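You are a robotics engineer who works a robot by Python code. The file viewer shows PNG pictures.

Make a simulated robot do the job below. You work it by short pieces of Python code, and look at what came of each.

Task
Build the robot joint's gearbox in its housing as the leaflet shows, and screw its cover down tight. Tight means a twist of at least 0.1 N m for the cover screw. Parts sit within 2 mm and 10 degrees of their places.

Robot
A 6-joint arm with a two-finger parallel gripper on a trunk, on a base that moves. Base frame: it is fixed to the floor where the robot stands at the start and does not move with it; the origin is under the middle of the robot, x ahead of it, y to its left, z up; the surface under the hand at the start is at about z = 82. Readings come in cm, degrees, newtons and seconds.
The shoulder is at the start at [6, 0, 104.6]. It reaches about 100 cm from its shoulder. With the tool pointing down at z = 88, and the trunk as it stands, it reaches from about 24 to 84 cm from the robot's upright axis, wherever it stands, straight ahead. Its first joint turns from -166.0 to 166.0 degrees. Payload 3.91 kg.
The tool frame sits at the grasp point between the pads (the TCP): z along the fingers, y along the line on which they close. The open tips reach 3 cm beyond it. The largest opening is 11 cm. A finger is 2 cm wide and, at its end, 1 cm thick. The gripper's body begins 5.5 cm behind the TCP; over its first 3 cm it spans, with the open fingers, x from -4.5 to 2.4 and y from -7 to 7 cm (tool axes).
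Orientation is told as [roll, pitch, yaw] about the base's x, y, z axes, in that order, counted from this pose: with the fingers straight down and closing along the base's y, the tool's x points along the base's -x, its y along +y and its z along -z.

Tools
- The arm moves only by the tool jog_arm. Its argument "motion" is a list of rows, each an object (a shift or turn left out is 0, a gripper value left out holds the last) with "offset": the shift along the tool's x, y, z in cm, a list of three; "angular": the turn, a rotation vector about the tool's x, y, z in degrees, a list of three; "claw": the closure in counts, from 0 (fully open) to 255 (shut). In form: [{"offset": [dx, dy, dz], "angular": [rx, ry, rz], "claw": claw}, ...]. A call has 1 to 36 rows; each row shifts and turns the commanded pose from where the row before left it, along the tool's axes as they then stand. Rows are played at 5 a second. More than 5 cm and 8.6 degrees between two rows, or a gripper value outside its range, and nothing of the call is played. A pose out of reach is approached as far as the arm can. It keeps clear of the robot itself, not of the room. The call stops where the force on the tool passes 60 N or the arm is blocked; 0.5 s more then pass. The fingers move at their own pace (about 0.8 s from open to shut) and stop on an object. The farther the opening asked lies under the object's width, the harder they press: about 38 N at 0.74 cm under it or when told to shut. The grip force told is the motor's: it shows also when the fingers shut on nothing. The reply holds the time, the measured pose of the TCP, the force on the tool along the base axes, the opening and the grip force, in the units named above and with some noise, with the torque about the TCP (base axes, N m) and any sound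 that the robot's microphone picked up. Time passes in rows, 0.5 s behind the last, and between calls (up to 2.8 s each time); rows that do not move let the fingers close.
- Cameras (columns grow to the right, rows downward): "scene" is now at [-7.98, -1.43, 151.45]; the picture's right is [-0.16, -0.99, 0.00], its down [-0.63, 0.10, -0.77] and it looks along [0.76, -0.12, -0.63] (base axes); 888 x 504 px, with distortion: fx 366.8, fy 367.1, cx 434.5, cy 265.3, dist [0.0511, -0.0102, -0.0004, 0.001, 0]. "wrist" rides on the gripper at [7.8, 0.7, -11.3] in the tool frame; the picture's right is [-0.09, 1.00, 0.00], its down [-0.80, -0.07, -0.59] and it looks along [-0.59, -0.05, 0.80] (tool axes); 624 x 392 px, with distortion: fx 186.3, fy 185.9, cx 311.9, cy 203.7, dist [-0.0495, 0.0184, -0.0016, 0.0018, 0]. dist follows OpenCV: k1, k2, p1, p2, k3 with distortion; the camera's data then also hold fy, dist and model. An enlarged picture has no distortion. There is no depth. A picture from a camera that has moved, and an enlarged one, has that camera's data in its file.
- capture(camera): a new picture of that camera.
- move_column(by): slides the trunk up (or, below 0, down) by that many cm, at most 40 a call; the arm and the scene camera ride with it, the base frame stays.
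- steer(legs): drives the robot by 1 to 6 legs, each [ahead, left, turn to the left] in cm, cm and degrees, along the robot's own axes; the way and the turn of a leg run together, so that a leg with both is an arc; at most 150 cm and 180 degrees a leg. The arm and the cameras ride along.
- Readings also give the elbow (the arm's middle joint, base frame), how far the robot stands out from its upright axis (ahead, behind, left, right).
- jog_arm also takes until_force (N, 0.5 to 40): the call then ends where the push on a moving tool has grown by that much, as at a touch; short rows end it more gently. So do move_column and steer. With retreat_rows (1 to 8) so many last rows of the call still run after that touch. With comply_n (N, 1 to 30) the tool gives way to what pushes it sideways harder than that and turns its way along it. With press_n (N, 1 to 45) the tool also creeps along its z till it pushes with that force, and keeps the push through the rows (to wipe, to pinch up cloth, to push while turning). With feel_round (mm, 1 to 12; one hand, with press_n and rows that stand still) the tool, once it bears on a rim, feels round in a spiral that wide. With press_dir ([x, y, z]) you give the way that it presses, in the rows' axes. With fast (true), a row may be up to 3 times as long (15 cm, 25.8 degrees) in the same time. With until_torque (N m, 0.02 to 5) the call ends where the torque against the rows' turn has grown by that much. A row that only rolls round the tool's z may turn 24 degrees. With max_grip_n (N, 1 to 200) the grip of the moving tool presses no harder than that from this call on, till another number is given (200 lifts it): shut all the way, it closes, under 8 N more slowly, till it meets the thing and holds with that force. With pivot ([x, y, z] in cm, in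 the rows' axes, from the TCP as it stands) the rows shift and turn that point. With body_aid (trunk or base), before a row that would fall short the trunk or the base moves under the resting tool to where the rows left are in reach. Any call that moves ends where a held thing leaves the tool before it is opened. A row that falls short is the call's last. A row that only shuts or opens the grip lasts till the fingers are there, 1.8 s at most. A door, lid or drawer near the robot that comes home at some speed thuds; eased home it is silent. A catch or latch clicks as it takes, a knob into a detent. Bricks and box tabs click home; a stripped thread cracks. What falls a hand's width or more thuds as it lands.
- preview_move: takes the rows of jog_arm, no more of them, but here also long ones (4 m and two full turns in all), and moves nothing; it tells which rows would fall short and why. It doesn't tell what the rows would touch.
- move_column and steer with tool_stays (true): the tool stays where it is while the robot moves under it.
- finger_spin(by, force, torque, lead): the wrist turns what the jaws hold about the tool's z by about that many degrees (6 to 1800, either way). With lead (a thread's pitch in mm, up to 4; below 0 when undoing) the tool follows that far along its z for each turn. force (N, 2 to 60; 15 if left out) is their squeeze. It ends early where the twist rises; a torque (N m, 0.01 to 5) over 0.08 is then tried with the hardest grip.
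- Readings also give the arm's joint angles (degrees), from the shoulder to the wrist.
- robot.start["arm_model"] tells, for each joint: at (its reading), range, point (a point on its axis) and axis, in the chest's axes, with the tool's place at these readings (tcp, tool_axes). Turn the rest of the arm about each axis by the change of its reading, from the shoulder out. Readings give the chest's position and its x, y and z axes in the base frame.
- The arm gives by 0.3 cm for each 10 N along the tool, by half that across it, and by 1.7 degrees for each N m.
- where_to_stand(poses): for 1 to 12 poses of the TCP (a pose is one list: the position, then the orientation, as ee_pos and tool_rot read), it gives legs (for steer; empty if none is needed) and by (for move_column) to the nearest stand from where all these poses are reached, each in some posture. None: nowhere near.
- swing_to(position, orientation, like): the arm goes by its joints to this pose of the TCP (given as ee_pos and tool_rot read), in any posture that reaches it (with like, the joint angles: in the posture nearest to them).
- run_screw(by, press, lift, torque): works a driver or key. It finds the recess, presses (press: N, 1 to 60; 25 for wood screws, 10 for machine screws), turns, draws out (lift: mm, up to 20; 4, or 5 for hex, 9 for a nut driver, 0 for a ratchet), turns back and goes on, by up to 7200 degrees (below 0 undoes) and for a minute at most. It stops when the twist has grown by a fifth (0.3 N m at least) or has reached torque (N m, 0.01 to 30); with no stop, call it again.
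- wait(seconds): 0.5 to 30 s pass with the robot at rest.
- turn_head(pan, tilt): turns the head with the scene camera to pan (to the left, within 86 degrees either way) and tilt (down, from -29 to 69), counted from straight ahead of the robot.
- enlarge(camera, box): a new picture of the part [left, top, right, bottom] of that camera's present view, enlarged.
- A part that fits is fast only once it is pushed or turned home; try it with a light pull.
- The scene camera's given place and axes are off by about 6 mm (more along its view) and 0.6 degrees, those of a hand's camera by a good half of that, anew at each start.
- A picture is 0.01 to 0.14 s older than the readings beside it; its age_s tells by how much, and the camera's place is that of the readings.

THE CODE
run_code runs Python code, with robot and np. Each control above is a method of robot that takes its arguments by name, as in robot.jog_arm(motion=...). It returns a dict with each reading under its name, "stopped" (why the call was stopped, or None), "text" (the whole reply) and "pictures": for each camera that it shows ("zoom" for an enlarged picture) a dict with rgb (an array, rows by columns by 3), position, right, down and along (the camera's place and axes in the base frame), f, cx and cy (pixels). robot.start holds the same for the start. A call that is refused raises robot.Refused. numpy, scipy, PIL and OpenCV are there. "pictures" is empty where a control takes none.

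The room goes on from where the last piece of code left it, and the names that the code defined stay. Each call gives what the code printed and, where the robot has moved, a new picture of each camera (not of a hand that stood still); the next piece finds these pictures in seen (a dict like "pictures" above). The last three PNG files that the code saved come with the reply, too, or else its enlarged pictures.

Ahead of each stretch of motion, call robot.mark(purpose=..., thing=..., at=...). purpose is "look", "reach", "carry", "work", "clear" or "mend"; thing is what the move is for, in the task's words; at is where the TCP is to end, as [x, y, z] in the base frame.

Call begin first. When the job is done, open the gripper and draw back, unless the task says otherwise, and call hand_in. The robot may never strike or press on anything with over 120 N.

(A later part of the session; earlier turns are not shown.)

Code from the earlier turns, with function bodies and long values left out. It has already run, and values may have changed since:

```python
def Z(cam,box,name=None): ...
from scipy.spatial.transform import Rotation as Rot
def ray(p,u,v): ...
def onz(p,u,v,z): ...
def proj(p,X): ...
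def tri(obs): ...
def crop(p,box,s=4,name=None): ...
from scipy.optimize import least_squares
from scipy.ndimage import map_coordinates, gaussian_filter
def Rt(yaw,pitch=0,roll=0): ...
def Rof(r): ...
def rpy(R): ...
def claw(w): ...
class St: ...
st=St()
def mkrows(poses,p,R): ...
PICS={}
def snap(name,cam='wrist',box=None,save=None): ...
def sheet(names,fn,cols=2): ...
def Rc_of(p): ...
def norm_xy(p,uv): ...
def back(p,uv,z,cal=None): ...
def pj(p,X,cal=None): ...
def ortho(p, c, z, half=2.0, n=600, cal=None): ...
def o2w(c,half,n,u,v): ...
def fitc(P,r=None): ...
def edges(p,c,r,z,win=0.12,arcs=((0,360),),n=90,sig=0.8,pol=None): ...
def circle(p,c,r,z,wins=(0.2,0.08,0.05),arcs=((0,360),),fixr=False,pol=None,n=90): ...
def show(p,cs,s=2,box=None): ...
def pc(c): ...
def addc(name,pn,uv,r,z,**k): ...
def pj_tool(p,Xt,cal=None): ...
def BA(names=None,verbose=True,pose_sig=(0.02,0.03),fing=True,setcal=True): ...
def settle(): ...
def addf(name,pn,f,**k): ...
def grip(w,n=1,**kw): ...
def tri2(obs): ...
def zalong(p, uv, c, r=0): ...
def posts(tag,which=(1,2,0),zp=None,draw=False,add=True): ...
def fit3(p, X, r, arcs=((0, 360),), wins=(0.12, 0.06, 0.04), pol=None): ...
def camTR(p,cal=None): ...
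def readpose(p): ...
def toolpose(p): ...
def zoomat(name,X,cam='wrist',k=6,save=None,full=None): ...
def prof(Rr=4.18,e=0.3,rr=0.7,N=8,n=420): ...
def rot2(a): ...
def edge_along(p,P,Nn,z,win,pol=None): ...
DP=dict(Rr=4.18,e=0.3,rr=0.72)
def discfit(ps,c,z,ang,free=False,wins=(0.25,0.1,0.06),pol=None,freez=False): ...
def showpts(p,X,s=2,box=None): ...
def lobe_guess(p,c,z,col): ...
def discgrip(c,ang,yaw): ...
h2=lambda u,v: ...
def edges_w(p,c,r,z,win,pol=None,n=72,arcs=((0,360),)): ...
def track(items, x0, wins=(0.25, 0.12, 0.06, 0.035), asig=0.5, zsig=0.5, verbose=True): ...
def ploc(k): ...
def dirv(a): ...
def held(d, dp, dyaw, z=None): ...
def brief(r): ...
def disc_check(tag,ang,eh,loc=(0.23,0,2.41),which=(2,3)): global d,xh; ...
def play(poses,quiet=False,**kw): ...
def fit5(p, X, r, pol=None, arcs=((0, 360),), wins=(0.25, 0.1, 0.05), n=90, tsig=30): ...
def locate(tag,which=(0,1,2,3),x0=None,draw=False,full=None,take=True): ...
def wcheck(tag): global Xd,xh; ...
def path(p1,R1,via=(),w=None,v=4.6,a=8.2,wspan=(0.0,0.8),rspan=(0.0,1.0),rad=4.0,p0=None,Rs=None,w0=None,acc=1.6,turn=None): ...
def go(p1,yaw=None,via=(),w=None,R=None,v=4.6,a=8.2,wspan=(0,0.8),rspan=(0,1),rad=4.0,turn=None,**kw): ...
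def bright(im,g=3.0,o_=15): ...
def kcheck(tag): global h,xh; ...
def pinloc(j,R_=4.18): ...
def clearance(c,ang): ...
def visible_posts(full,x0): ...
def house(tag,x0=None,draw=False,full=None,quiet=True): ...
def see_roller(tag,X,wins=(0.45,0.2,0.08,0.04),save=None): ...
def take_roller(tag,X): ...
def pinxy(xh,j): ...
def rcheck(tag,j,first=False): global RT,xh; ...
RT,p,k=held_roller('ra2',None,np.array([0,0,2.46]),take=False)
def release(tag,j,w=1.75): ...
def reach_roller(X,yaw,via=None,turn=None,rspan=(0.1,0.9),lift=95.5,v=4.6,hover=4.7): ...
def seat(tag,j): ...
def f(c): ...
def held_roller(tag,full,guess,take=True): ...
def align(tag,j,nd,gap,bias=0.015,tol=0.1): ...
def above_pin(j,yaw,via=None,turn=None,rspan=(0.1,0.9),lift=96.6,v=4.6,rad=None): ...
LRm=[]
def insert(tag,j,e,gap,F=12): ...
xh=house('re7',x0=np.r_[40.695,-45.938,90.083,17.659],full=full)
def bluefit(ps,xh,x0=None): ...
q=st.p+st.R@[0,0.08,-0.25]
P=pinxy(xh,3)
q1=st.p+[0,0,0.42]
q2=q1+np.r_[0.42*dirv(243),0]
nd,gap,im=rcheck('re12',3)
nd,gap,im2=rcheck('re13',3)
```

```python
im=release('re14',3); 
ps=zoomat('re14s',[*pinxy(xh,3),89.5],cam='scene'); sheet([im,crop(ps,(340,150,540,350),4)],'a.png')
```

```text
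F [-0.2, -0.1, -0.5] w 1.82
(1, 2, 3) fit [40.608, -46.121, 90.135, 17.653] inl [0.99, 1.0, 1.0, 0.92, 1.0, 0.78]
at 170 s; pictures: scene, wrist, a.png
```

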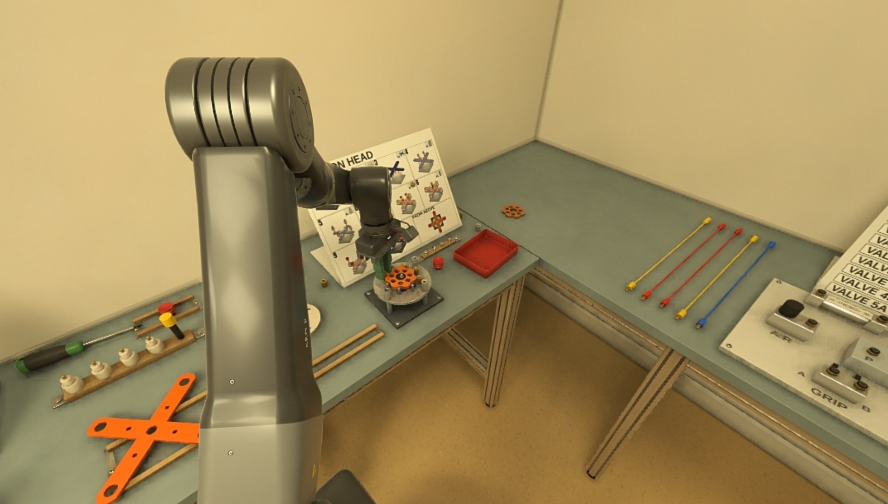

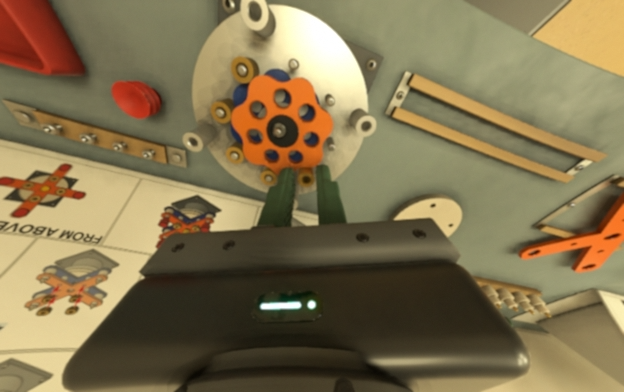

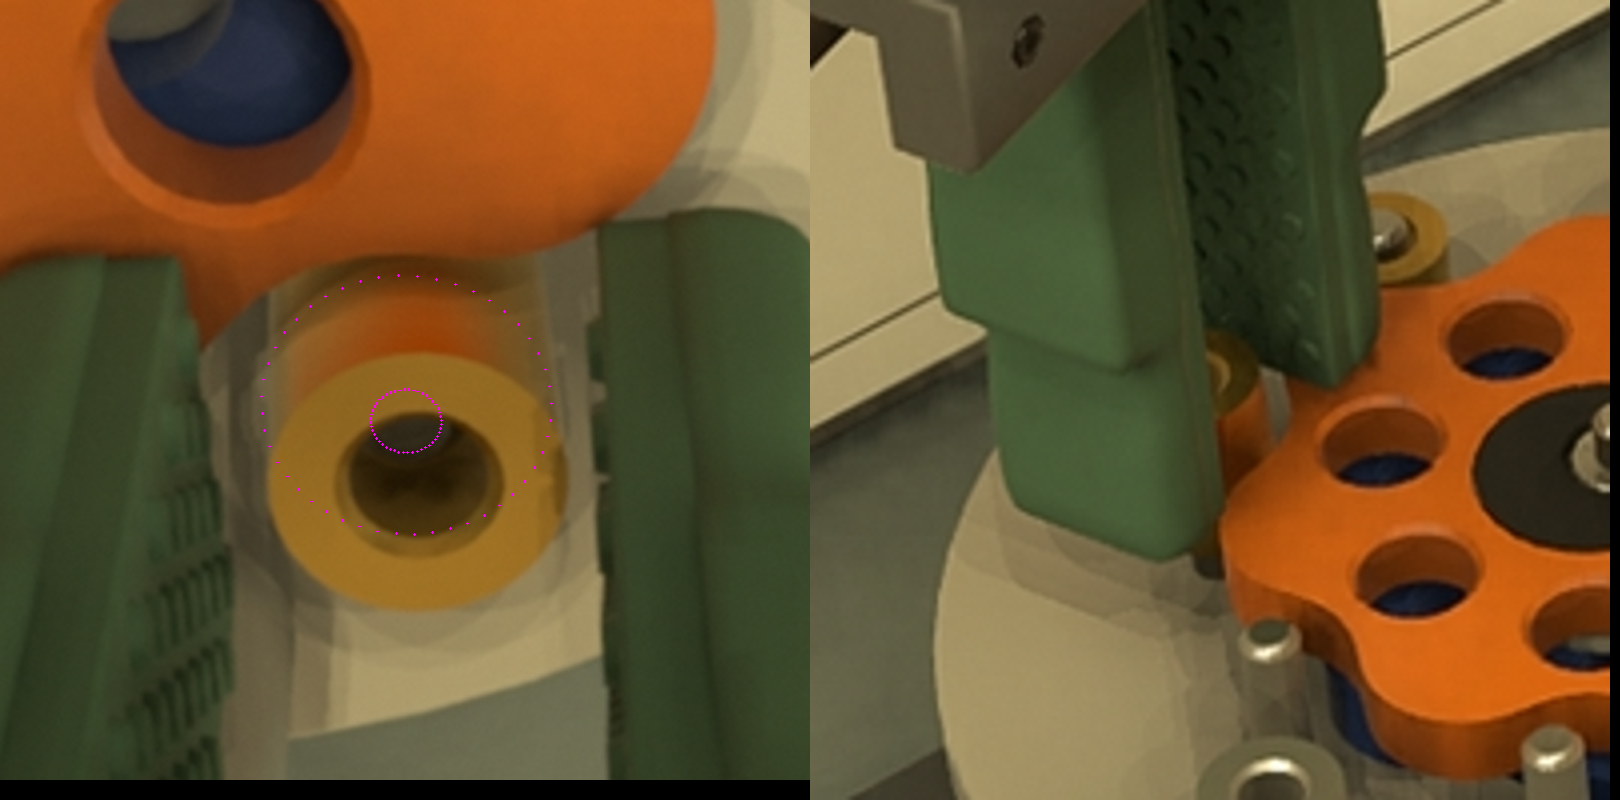

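```python
xh=np.r_[40.608,-46.121,90.135,17.653]; P=pinxy(xh,3)
q=np.r_[P+[0.03,0.08],st.p[2]+0.45]
r=play(path(q,Rt(-33),w=2.3,wspan=(0,0.3),a=8.2),until_force=4)
full=snap('_full'); xh=house('re15',x0=xh+[0,0,0.25,0],full=full); P=pinxy(xh,3)
print('pin in tool',st.R.T@(np.r_[P,xh[2]-0.05]-st.p),'tips over disc',st.p[2]-3-(xh[2]-0.85))
p=zoomat('re15',[*P,xh[2]-0.05],full=full); show(p,[(*P,xh[2]-0.05,0.7)],3,(150,20,480,300)).save('a.png')
```

```text
t 172.3 pos [43.76, -43.33, 92.85] rot [0.0, 0.0, -33.2] F [0.3, 0.3, -0.9] T [0.0, -0.02, 0.02] w 2.3 g 0.1 stop 
    cmd [ 43.86 -43.32  92.95] [  0.   0. -33.] err [-0.1  -0.01 -0.1 ]
(1, 2) fit [40.697, -46.007, 90.45, 17.605] inl [0.68, 0.9, 1.0, 0.74]
pin in tool [-0.03  0.06  2.55] tips over disc 0.34542404020182005
at 172 s; pictures: scene, wrist, a.png
```

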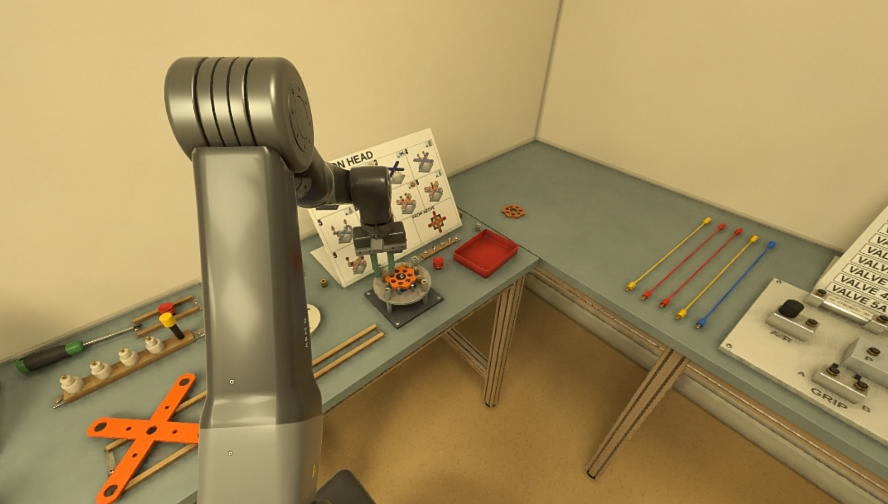

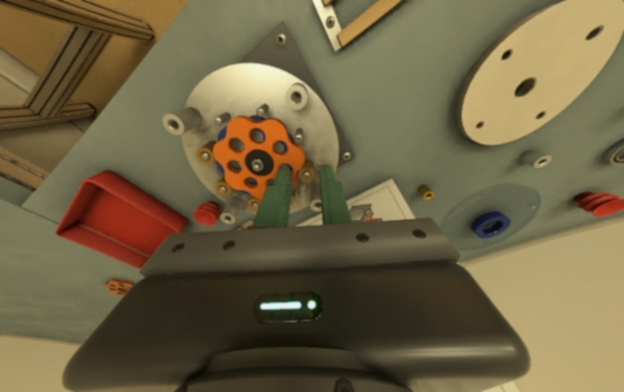

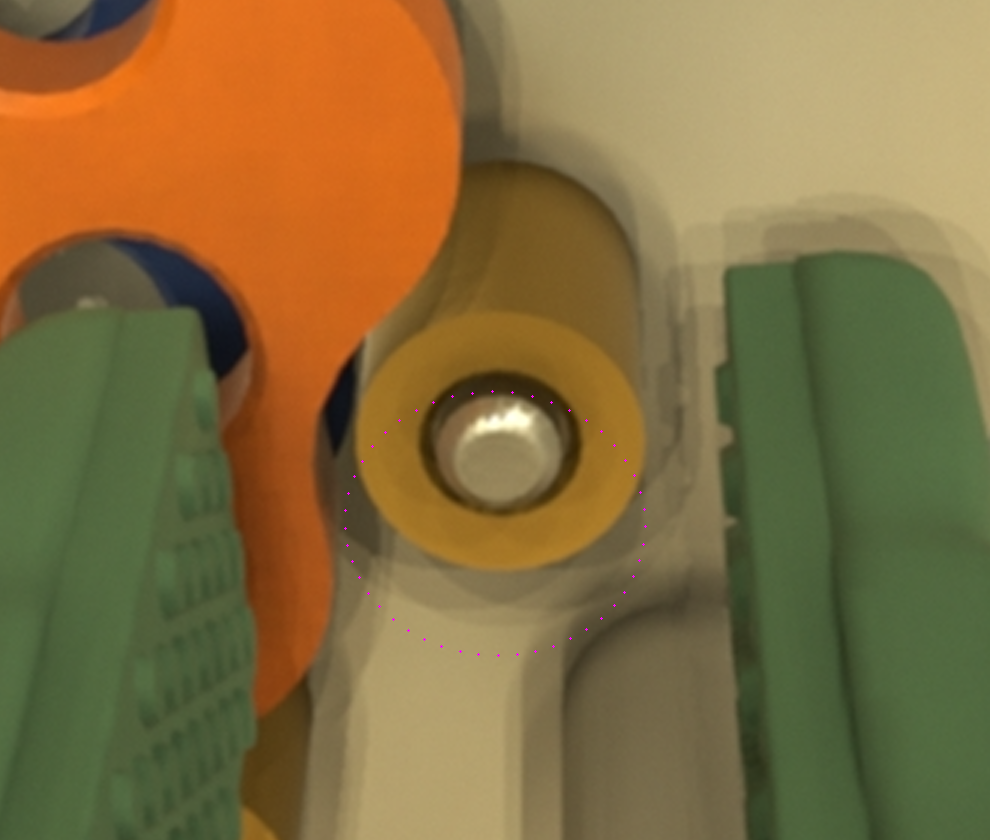

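```python
def discs_now(tag,xh,full=None,dirs=(160,225,300)):
    full=full or snap('_full')
    pa=zoomat(tag+'a',[*xh[:2],xh[2]-0.85],k=4,full=full)
    do,Po=discfit(pa,xh[:2]+0.297*dirv(xh[3]+67.5),xh[2]-0.85,xh[3]+67.5,wins=(0.15,0.08,0.05)); eo=do[:2]-xh[:2]-0.297*dirv(xh[3]+67.5); ao=do[2]-xh[3]-67.5; print('orange rel',eo,ao)
    ps=[zoomat(tag+'d%d'%a,[*(xh[:2]+3*dirv(a)),xh[2]-1.85],full=full) for a in dirs]
    db,ab=bluefit(ps,xh)
    C=np.c_[clearance(0.297*dirv(85)+eo,85+ao),clearance(0.297*dirv(-95)+db,-95+ab)]; print(C)
    return C,pa,Po
C,pa,Po=discs_now('re16',xh,dirs=(140,200,250))
showpts(pa,np.c_[Po,np.full(len(Po),xh[2]-0.85)],2).save('a.png')
```

```text
disc [40.654, -45.68, 86.567, 3.445, 0.297, 89.6] inl 0.62 n 210
orange rel [-0.07  0.03] 1.4617877323105404
blue rel [-0.03  0.01] -0.3 n 122 inl 0.9918032786885246
[[   0.1   -95.48    0.08 -108.98]
 [   0.15  -65.82    0.11  -16.03]
 [   0.19  -35.09    0.1    23.67]
 [   0.18   11.48    0.08   55.63]
 [  -0.    112.58    0.06   84.41]
 [  -0.06  164.72    0.04  113.55]
 [  -0.03 -155.56    0.03  145.8 ]
 [   0.03 -123.58    0.03 -173.96]]
at 172 s; pictures: a.png
```

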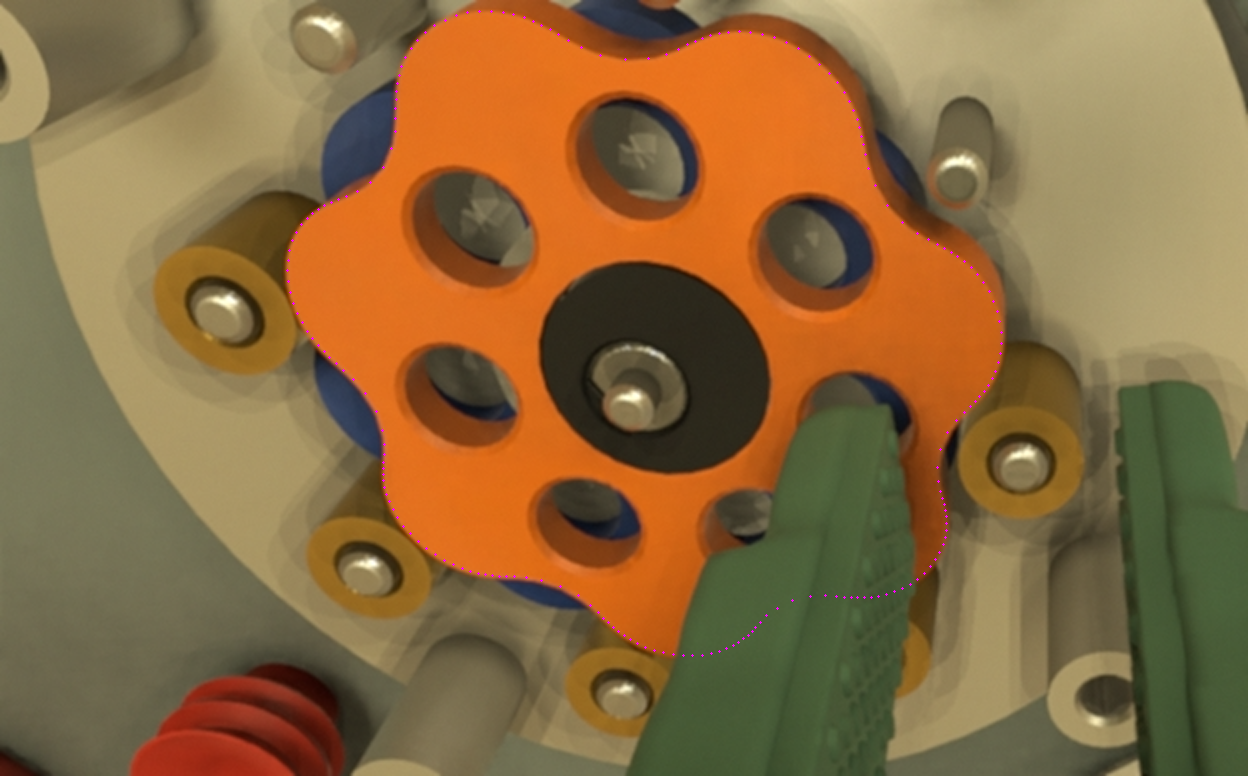

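```python
robot.mark(purpose='mend',thing='orange disc',at=[43.9,-43.4,92.55])
r=play(path(st.p+[0,0,-0.6],st.R,v=0.15),until_force=2.0)
q=st.p+np.r_[0.13*dirv(-55),-0.04]
r=play([(q,st.R.copy(),None)]*2)
full=snap('_full'); xh=house('re17',x0=xh,full=full)
C,pa,Po=discs_now('re17',xh,full=full,dirs=(140,200,250))
```

```text
t 173.5 pos [43.84, -43.38, 92.65] rot [-0.1, 0.1, -33.0] F [0.3, -0.1, -0.1] T [-0.03, -0.02, 0.03] w 2.3 g 0.0 stop stopped in row 3: the force on the tool changed by as much as was asked; the commanded pose now lies on the row's line, as far along as the tool got
    cmd [ 43.86 -43.32  92.65] [  0.   0. -33.] err [-0.02 -0.06  0.  ]
t 174.1 pos [43.73, -43.4, 92.47] rot [0.0, 0.1, -33.0] F [0.3, -0.3, 0.0] T [-0.01, -0.01, 0.0] w 2.3 g 0.0 stop 
    cmd [ 43.94 -43.43  92.61] [  0.   0. -33.] err [-0.21  0.03 -0.14]
(1, 2) fit [40.651, -46.039, 90.312, 17.576] inl [0.69, 0.9, 1.0, 0.76]
disc [40.609, -45.692, 87.079, 3.445, 0.297, 89.462] inl 0.78 n 206
orange rel [-0.07  0.05] 2.002838907104234
blue rel [-0.03  0.02] -0.34 n 127 inl 1.0
[[   0.12  -95.41    0.09 -110.83]
 [   0.18  -66.53    0.11  -16.48]
 [   0.22  -36.41    0.09   23.26]
 [   0.19   23.66    0.08   55.47]
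 [  -0.04  114.1     0.05   84.55]
 [  -0.08  164.2     0.04  114.01]
 [  -0.03 -155.39    0.02  146.52]
 [   0.04 -124.1     0.03 -174.14]]
at 174 s; pictures: scene, wrist, 614_zoom.png, 615_zoom.png, 616_zoom.png
```

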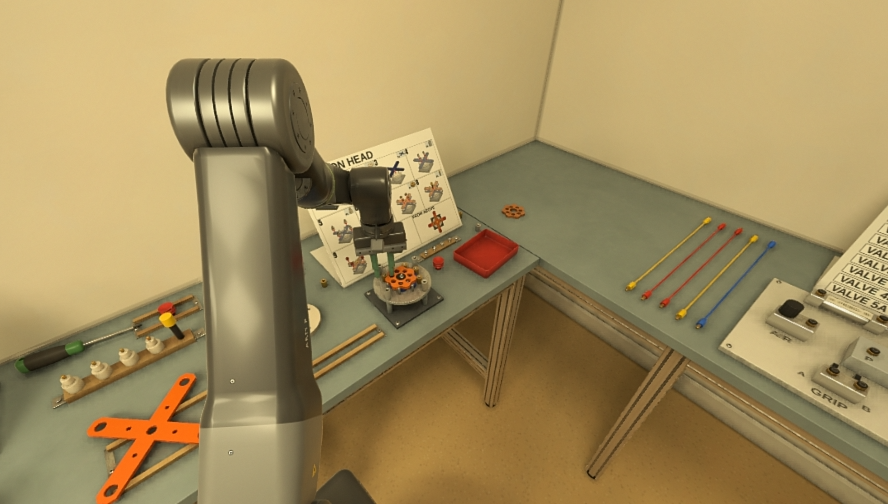

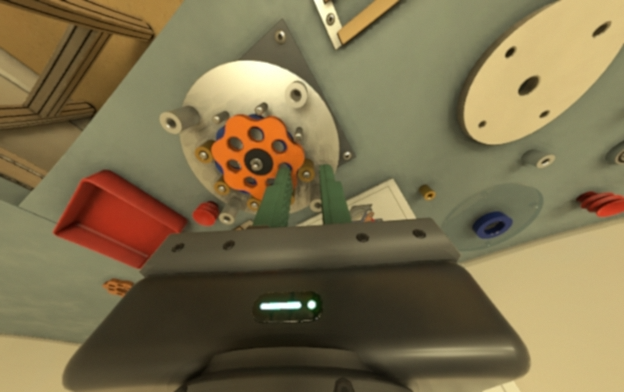

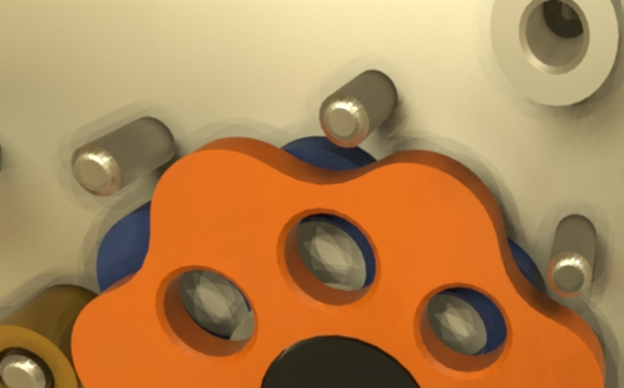

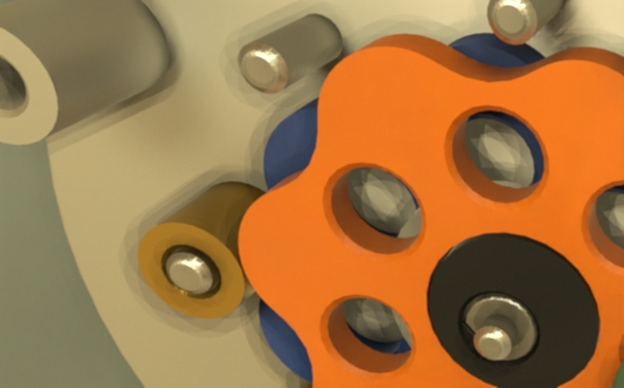

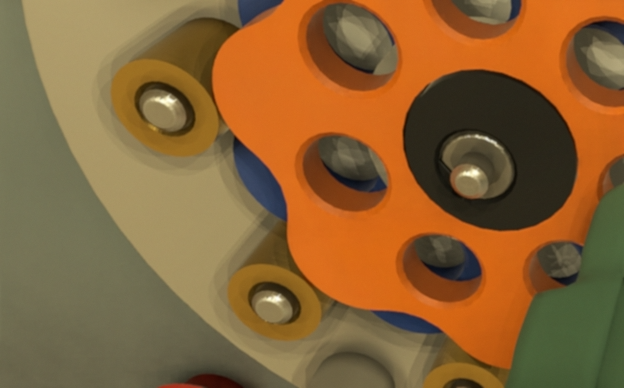

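```python
p=PICS['o2']; xo,_=discfit(p,[37.611,-23.212],83.774,11.117,freez=True)
for i in range(7):
    k=circle(p,xo[:2]+2.3*dirv(xo[2]+i*360/7),0.72,xo[5],wins=(0.15,0.06,0.04)); v_=k['c']-xo[:2]; print(i,round(np.linalg.norm(v_),3),round((np.degrees(np.arctan2(v_[1],v_[0]))-xo[2]-i*360/7+180)%360-180,2),round(k['r'],3),k['inl'])
def discfit6(p,X,ang,wins=(0.15,0.08,0.05)):
    P0,N0=prof(DP['Rr'],DP['e'],DP['rr'],n=280); a=np.linspace(0,2*np.pi,60,endpoint=False); Cn=np.c_[np.cos(a),np.sin(a)]
    P0=np.r_[P0,1.215*Cn]; N0=np.r_[N0,Cn]; P0=np.c_[P0,np.zeros(len(P0))]; N0=np.c_[N0,np.zeros(len(N0))]
    y=np.r_[X,0,0,ang]; o_,Rc=camTR(p); H,W=p['rgb'].shape[:2]
    if '_g' not in p: p['_g']=gaussian_filter(p['rgb'].astype(float),(0.8,0.8,0))
    Qf=lambda y:Rot.from_rotvec([y[3],y[4],0],degrees=True).as_matrix()@Rot.from_euler('z',y[5],degrees=True).as_matrix()
    for w in wins:
        Q=Qf(y); t=np.linspace(-w,w,41); L=P0[:,None]+t[None,:,None]*N0[:,None]
        uv=pj(p,L.reshape(-1,3)@Q.T+y[:3]).reshape(len(P0),41,2); ok=(uv.min((1,2))>1)&(uv[...,0].max(1)<W-2)&(uv[...,1].max(1)<H-2)
        I=np.stack([map_coordinates(p['_g'][...,k],[uv[...,1],uv[...,0]],order=1,mode='nearest') for k in range(3)],-1)
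        g=np.abs(np.gradient(gaussian_filter(I[...,0],(0,1.2)),axis=1)); i=np.argmax(g[:,1:-1],1)+1; j=np.arange(len(i))
        ok&=(np.maximum(I[:,0,0]-I[:,0,1],I[:,-1,0]-I[:,-1,1])>60)&(np.minimum(I[:,0,0]-I[:,0,1],I[:,-1,0]-I[:,-1,1])>-5)
        E=uv[j,i][ok]; D=np.c_[norm_xy(p,E),np.ones(len(E))]@Rc.T
        def f(y):
            Q=Qf(y); nn=Q[:,2]; P=o_+D*(((y[:3]-o_)@nn)/(D@nn))[:,None]; return ((((P-y[:3])@Q)-P0[ok])*N0[ok]).sum(1)
        y=least_squares(f,y,loss='cauchy',f_scale=0.008).x
    print('disc6',np.round(y,3).tolist(),'n',ok.sum(),'inl %.2f'%(np.abs(f(y))<0.02).mean()); return y,P0@Qf(y).T+y[:3]
for nm,x_ in (('re7a',np.r_[40.698,-45.939,90.083,17.651]),('re16a',np.r_[40.697,-46.007,90.45,17.605]),('re17a',xh)):
    y,P=discfit6(PICS[nm],np.r_[x_[:2]+0.297*dirv(85),x_[2]-0.85],86.3); print('   rel',y[:2]-x_[:2]-0.297*dirv(x_[3]+67.5),y[2]-x_[2]+2.65,y[5]-x_[3]-67.5)
showpts(PICS['re17a'],P,2).save('a.png'); ps=zoomat('re17s',[*pinxy(xh,3),89.5],cam='scene'); crop(ps,(340,130,660,370),3,'b.png')
```

```text
disc [37.611, -23.212, 11.116, 98.859, 0.297, 83.774] inl 0.97 n 210
0 2.221 0.66 0.61 0.6222222222222222
1 2.222 0.61 0.584 0.9666666666666667
2 2.223 -0.44 0.582 0.8111111111111111
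3 2.196 -1.41 0.588 0.9
4 2.211 -0.12 0.65 0.7111111111111111
5 2.168 -0.98 0.623 0.7111111111111111
6 2.172 0.76 0.603 0.9888888888888889
disc6 [40.693, -45.624, 89.31, -0.245, 0.126, 86.443] n 301 inl 0.91
   rel [-0.03  0.02] 1.8773942216900905 1.2920214050123633
disc6 [40.654, -45.648, 89.679, -0.152, 0.118, 86.536] n 299 inl 0.98
   rel [-0.07  0.06] 1.8787657939251203 1.431282379445392
disc6 [40.61, -45.669, 89.515, -0.078, 0.063, 87.086] n 293 inl 0.98
   rel [-0.07  0.07] 1.8527947583507767 2.0105589195990206
at 174 s; pictures: a.png, b.png
```

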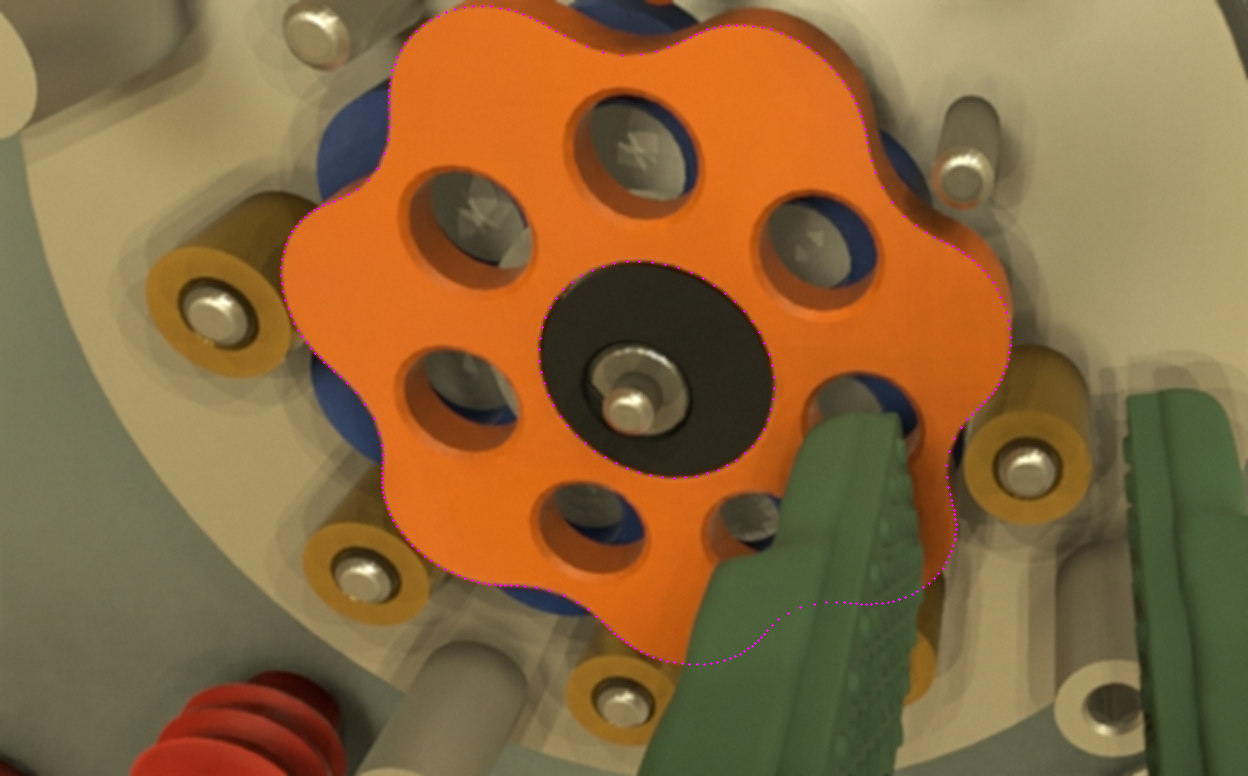

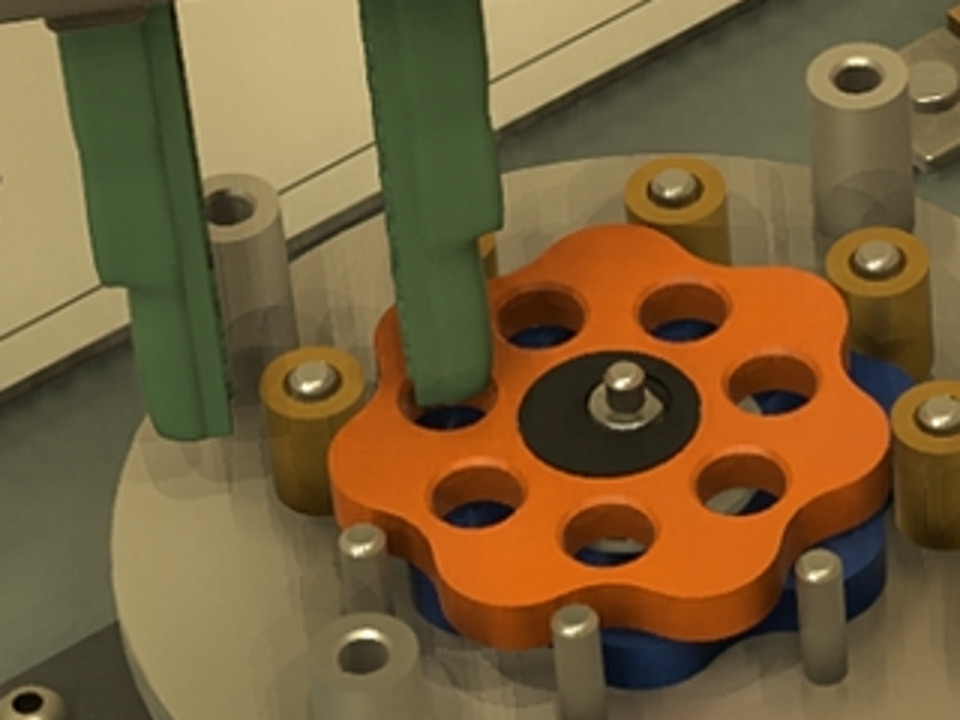

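```python
p0=st.p.copy(); dd=np.r_[0.075*dirv(-55),0]
r=play([(p0,st.R.copy(),None)]*3+[(p0+dd,st.R.copy(),None),(p0+2*dd,st.R.copy(),None)],press_n=2)
def orange_now(tag):
    global xh
    full=snap('_full'); xh=house(tag,x0=xh,full=full); pa=zoomat(tag+'a',[*xh[:2],xh[2]-0.85],k=4,full=full)
    y,P=discfit6(pa,np.r_[xh[:2]+0.297*dirv(85),xh[2]-0.8],85.8); eo=y[:2]-xh[:2]-0.297*dirv(xh[3]+67.5); ao=y[5]-xh[3]-67.5
    print('   rel',eo,y[2]-xh[2]+2.65,ao); print(clearance(0.297*dirv(85)+eo,85+ao).T)
    showpts(pa,P,2).save('a.png'); return eo,ao
eo,ao=orange_now('re18')
```

```text
t 175.4 pos [43.87, -43.45, 92.55] rot [-0.1, -0.1, -33.1] F [-0.8, 1.1, 2.5] T [-0.02, 0.05, -0.04] w 2.29 g 0.1 stop 
    cmd [ 43.87 -43.45  92.55] [  0.   0. -33.] err [0. 0. 0.]
(1, 2) fit [40.514, -45.955, 90.252, 17.627] inl [0.65, 0.93, 1.0, 0.72]
disc6 [40.537, -45.658, 89.509, -0.028, 1.61, 86.46] n 295 inl 0.98
   rel [-0.  0.] 1.9073658128805646 1.3335601671525552
[[   0.08    0.1     0.11    0.12    0.05    0.02    0.03    0.05]
 [ -97.3   -67.55  -35.57    8.41  107.26  164.3  -157.21 -125.89]]
at 175 s; pictures: scene, wrist, a.png
```

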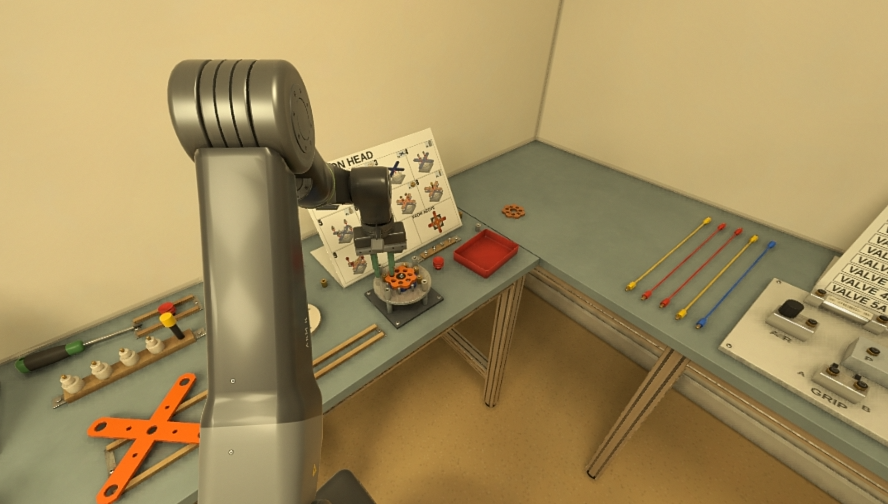

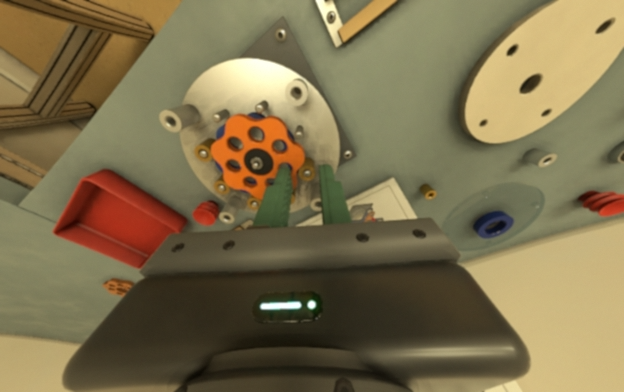

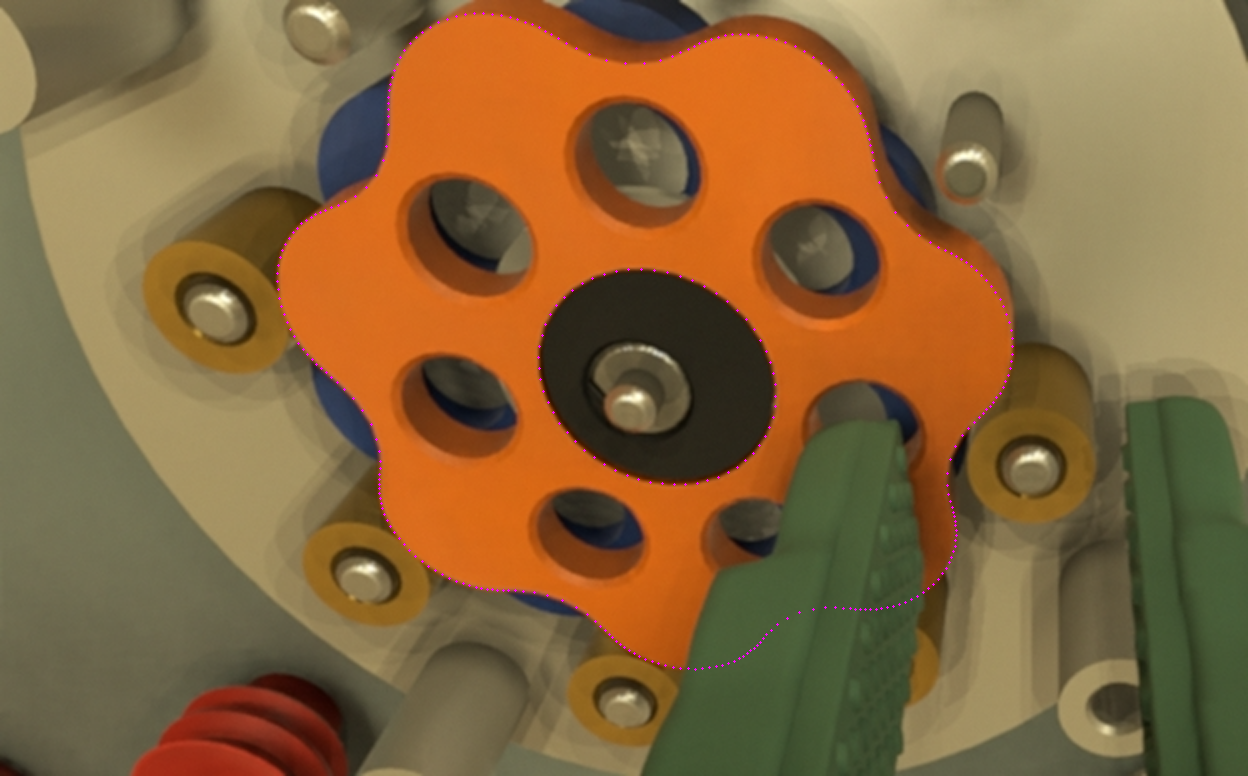

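```python
p0=st.p.copy(); dd=np.r_[0.05*dirv(-65),0]
r=play([(p0+dd,st.R.copy(),None),(p0+2*dd,st.R.copy(),None)],press_n=1.8)
r=play(path(st.p+[0,0,1.2],st.R,v=0.6),quiet=True)
eo,ao=orange_now('re19')
full=snap('_full'); ps=[zoomat('re19d%d'%a,[*(xh[:2]+3*dirv(a)),xh[2]-1.85],full=full) for a in (140,200,250)]
db,ab=bluefit(ps,xh); print(clearance(0.297*dirv(-95)+db,-95+ab).T)
```

```text
t 176.3 pos [43.97, -43.7, 92.63] rot [-0.1, -0.1, -33.1] F [-0.1, 0.7, 0.4] T [-0.01, 0.02, -0.03] w 2.29 g 0.0 stop 
    cmd [ 43.97 -43.7   92.63] [  0.   0. -33.] err [0. 0. 0.]
(1, 2, 3) fit [40.64, -45.99, 90.336, 17.558] inl [0.67, 0.94, 0.97, 0.74, 1.0, 0.72]
disc6 [40.614, -45.695, 89.549, 0.012, 0.09, 85.25] n 302 inl 0.97
   rel [-0.05 -0.  ] 1.8630393809622574 0.19225883131748844
[[   0.07    0.1     0.12    0.13    0.07    0.01    0.02    0.04]
 [ -93.42  -65.    -33.66    6.66  102.13  163.39 -155.07 -123.72]]
blue rel [-0.03  0.03] -0.23 n 124 inl 1.0
[[   0.1     0.11    0.09    0.07    0.05    0.03    0.02    0.04]
 [-108.96  -16.51   23.21   54.63   83.98  113.78  146.61 -173.92]]
at 177 s; pictures: scene, wrist, a.png
```

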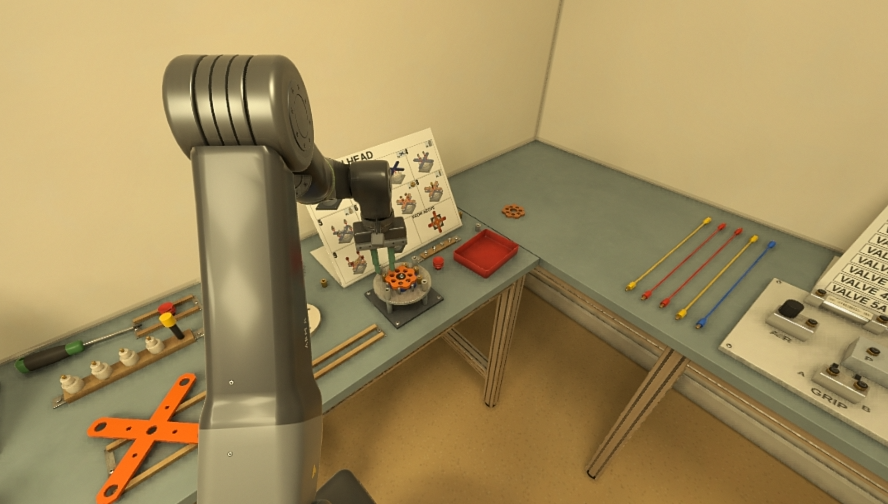

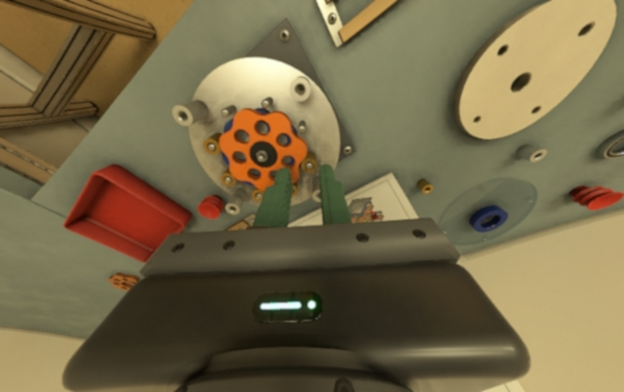

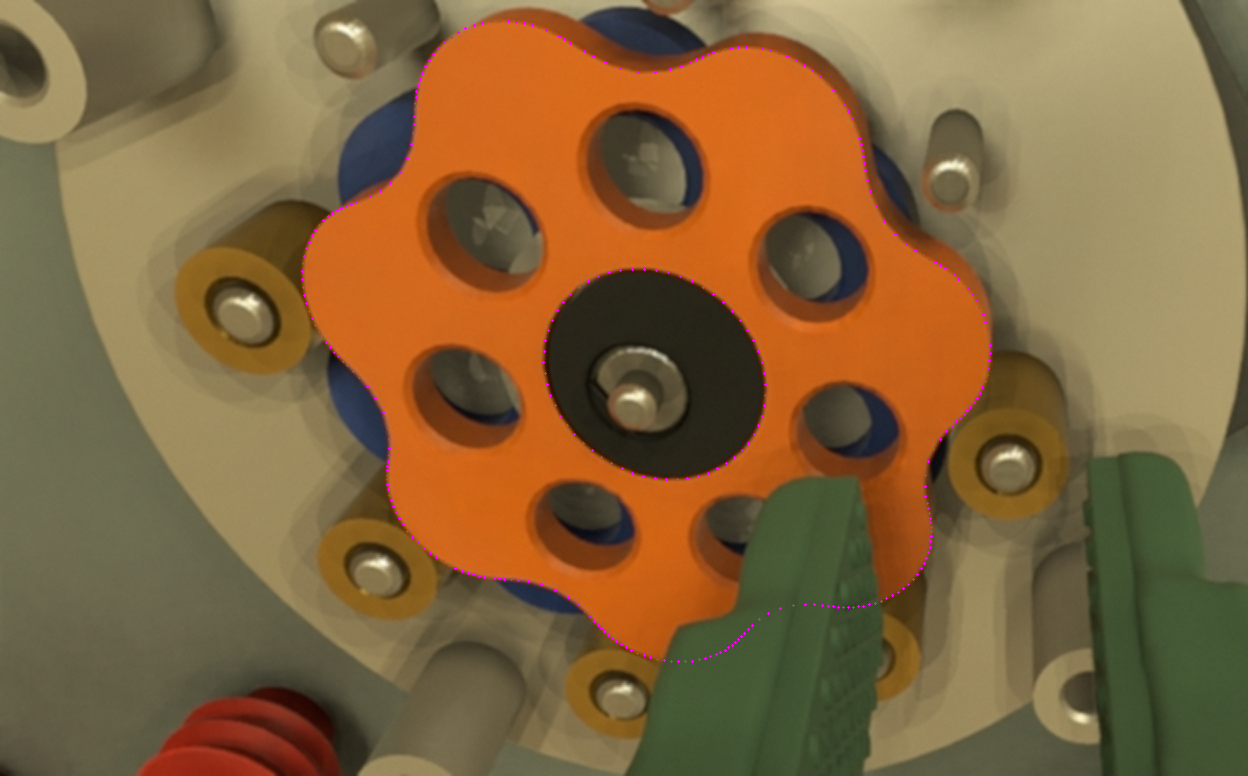

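```python
NORMB=clearance(0.297*dirv(-95),-95)[:,1]
def insert(tag,j,e,gap,F=12,bb=0.05):
    depth=st.p[2]-3-(xh[2]-0.85)-0.10
    q=st.p+np.r_[e*0.6,-0.05]; qm=np.r_[q[:2],st.p[2]-gap-0.35]; q3=np.r_[q[:2]+bb*dirv(NORMB[j]),qm[2]-0.4]; q2=np.r_[q3[:2],st.p[2]-depth]
    r=play([(q,st.R.copy(),None)]+path(q2,st.R,via=[qm,q3],p0=q,v=0.25,rad=0.1),until_force=F)
    return rcheck(tag,j)
def seat(tag,j,bias=0.03):
    nd,gap,im0=rcheck(tag+'2',j,True)
    assert np.linalg.norm(nd)<0.6 and 0.2<gap<1.1 and abs(RT[0])<0.35 and abs(RT[1])<0.08
    e,gap,im=align(tag+'3',j,nd,gap,bias=bias,tol=0.08); assert np.linalg.norm(e)<0.12
    nd,gap,im2=insert(tag+'4',j,e,gap)
    if gap<-1.0:
        im3=release(tag+'6',j); sheet([im2,im3],'a.png'); return True
    sheet([im0,im2],'a.png'); print('NOT DOWN'); return False
HC=np.array([40.62,-46.03]); ZP=90.33
X=LRm[1]-[0.1,0,0.15]
r=reach_roller(X,-20,via=[[43,-3,100]],lift=98.8)
zoomat('rf_fl',[56.8,47.6,84.5],k=5,save='c.png')
take_roller('rf',X)
r=above_pin(4,107.5,via=[[43,-3,100]],lift=98.8,turn=127.5)
ok=seat('rf',4)
```

```text
t 183.2 pos [42.49, 45.48, 88.47] rot [0.0, 0.0, -20.1] F [0.6, 0.1, 0.5] T [0.02, -0.04, -0.02] w 2.69 g 0.0 stop 
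    cmd [42.63 45.52 88.61] [  0.   0. -20.] err [-0.14 -0.04 -0.14]
c [42.479, 45.447] r 0.700 z 83.89 inl 1.00 rms 0.0023
c [42.46, 45.464] r 0.700 z 84.06 inl 0.93 rms 0.0036
in tool [0.02 0.01 2.31]
t 185.6 pos [42.31, 45.46, 86.13] rot [-0.2, 0.1, -20.1] F [0.4, -0.5, -0.8] T [0.07, 0.03, -0.01] w 1.27 g 27.3 stop 
    cmd [42.46 45.46 86.49] [  0.   0. -20.] err [-0.15  0.   -0.36]
t 191.7 pos [41.05, -41.85, 94.56] rot [0.1, -0.1, 107.6] F [0.0, -0.8, -0.9] T [0.02, 0.0, -0.01] w 1.27 g 27.1 stop 
    cmd [ 40.99 -41.83  94.59] [  0.    0.  107.5] err [ 0.06 -0.02 -0.03]
(0, 2, 3) fit [40.405, -45.925, 90.243, 17.525] inl [1.0, 0.97, 1.0, 1.0, 1.0, 1.0]
held [ 0.01 -0.02  2.41]
need [-0.24  0.11] bottom over plate 2.79 over pin 0.86 tips over disc 2.20
(0, 2, 3) fit [40.512, -45.928, 90.353, 17.553] inl [1.0, 1.0, 1.0, 1.0, 1.0, 1.0]
held [ 0.02 -0.02  2.39]
need [0.06 0.  ] bottom over plate 2.09 over pin 0.16 tips over disc 1.48
t 194.3 pos [40.81, -41.75, 92.57] rot [0.0, 0.0, 107.4] F [2.3, -2.1, 1.0] T [-0.1, -0.03, 0.0] w 1.27 g 26.7 stop 
    cmd [ 40.84 -41.64  92.6 ] [  0.    0.  107.5] err [-0.03 -0.11 -0.03]
(0, 2) fit [40.503, -45.823, 90.35, 17.552] inl [1.0, 0.99, 1.0, 1.0]
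held [-0.07 -0.03  2.55]
need [ 0.02 -0.05] bottom over plate 0.55 over pin -1.38 tips over disc 0.10
F [0.5, 1.6, 0.2] w 1.8
(0, 2) fit [40.575, -45.878, 90.411, 17.567] inl [1.0, 0.97, 1.0, 1.0]
at 195 s; pictures: scene, wrist, c.png, b.png, a.png
```

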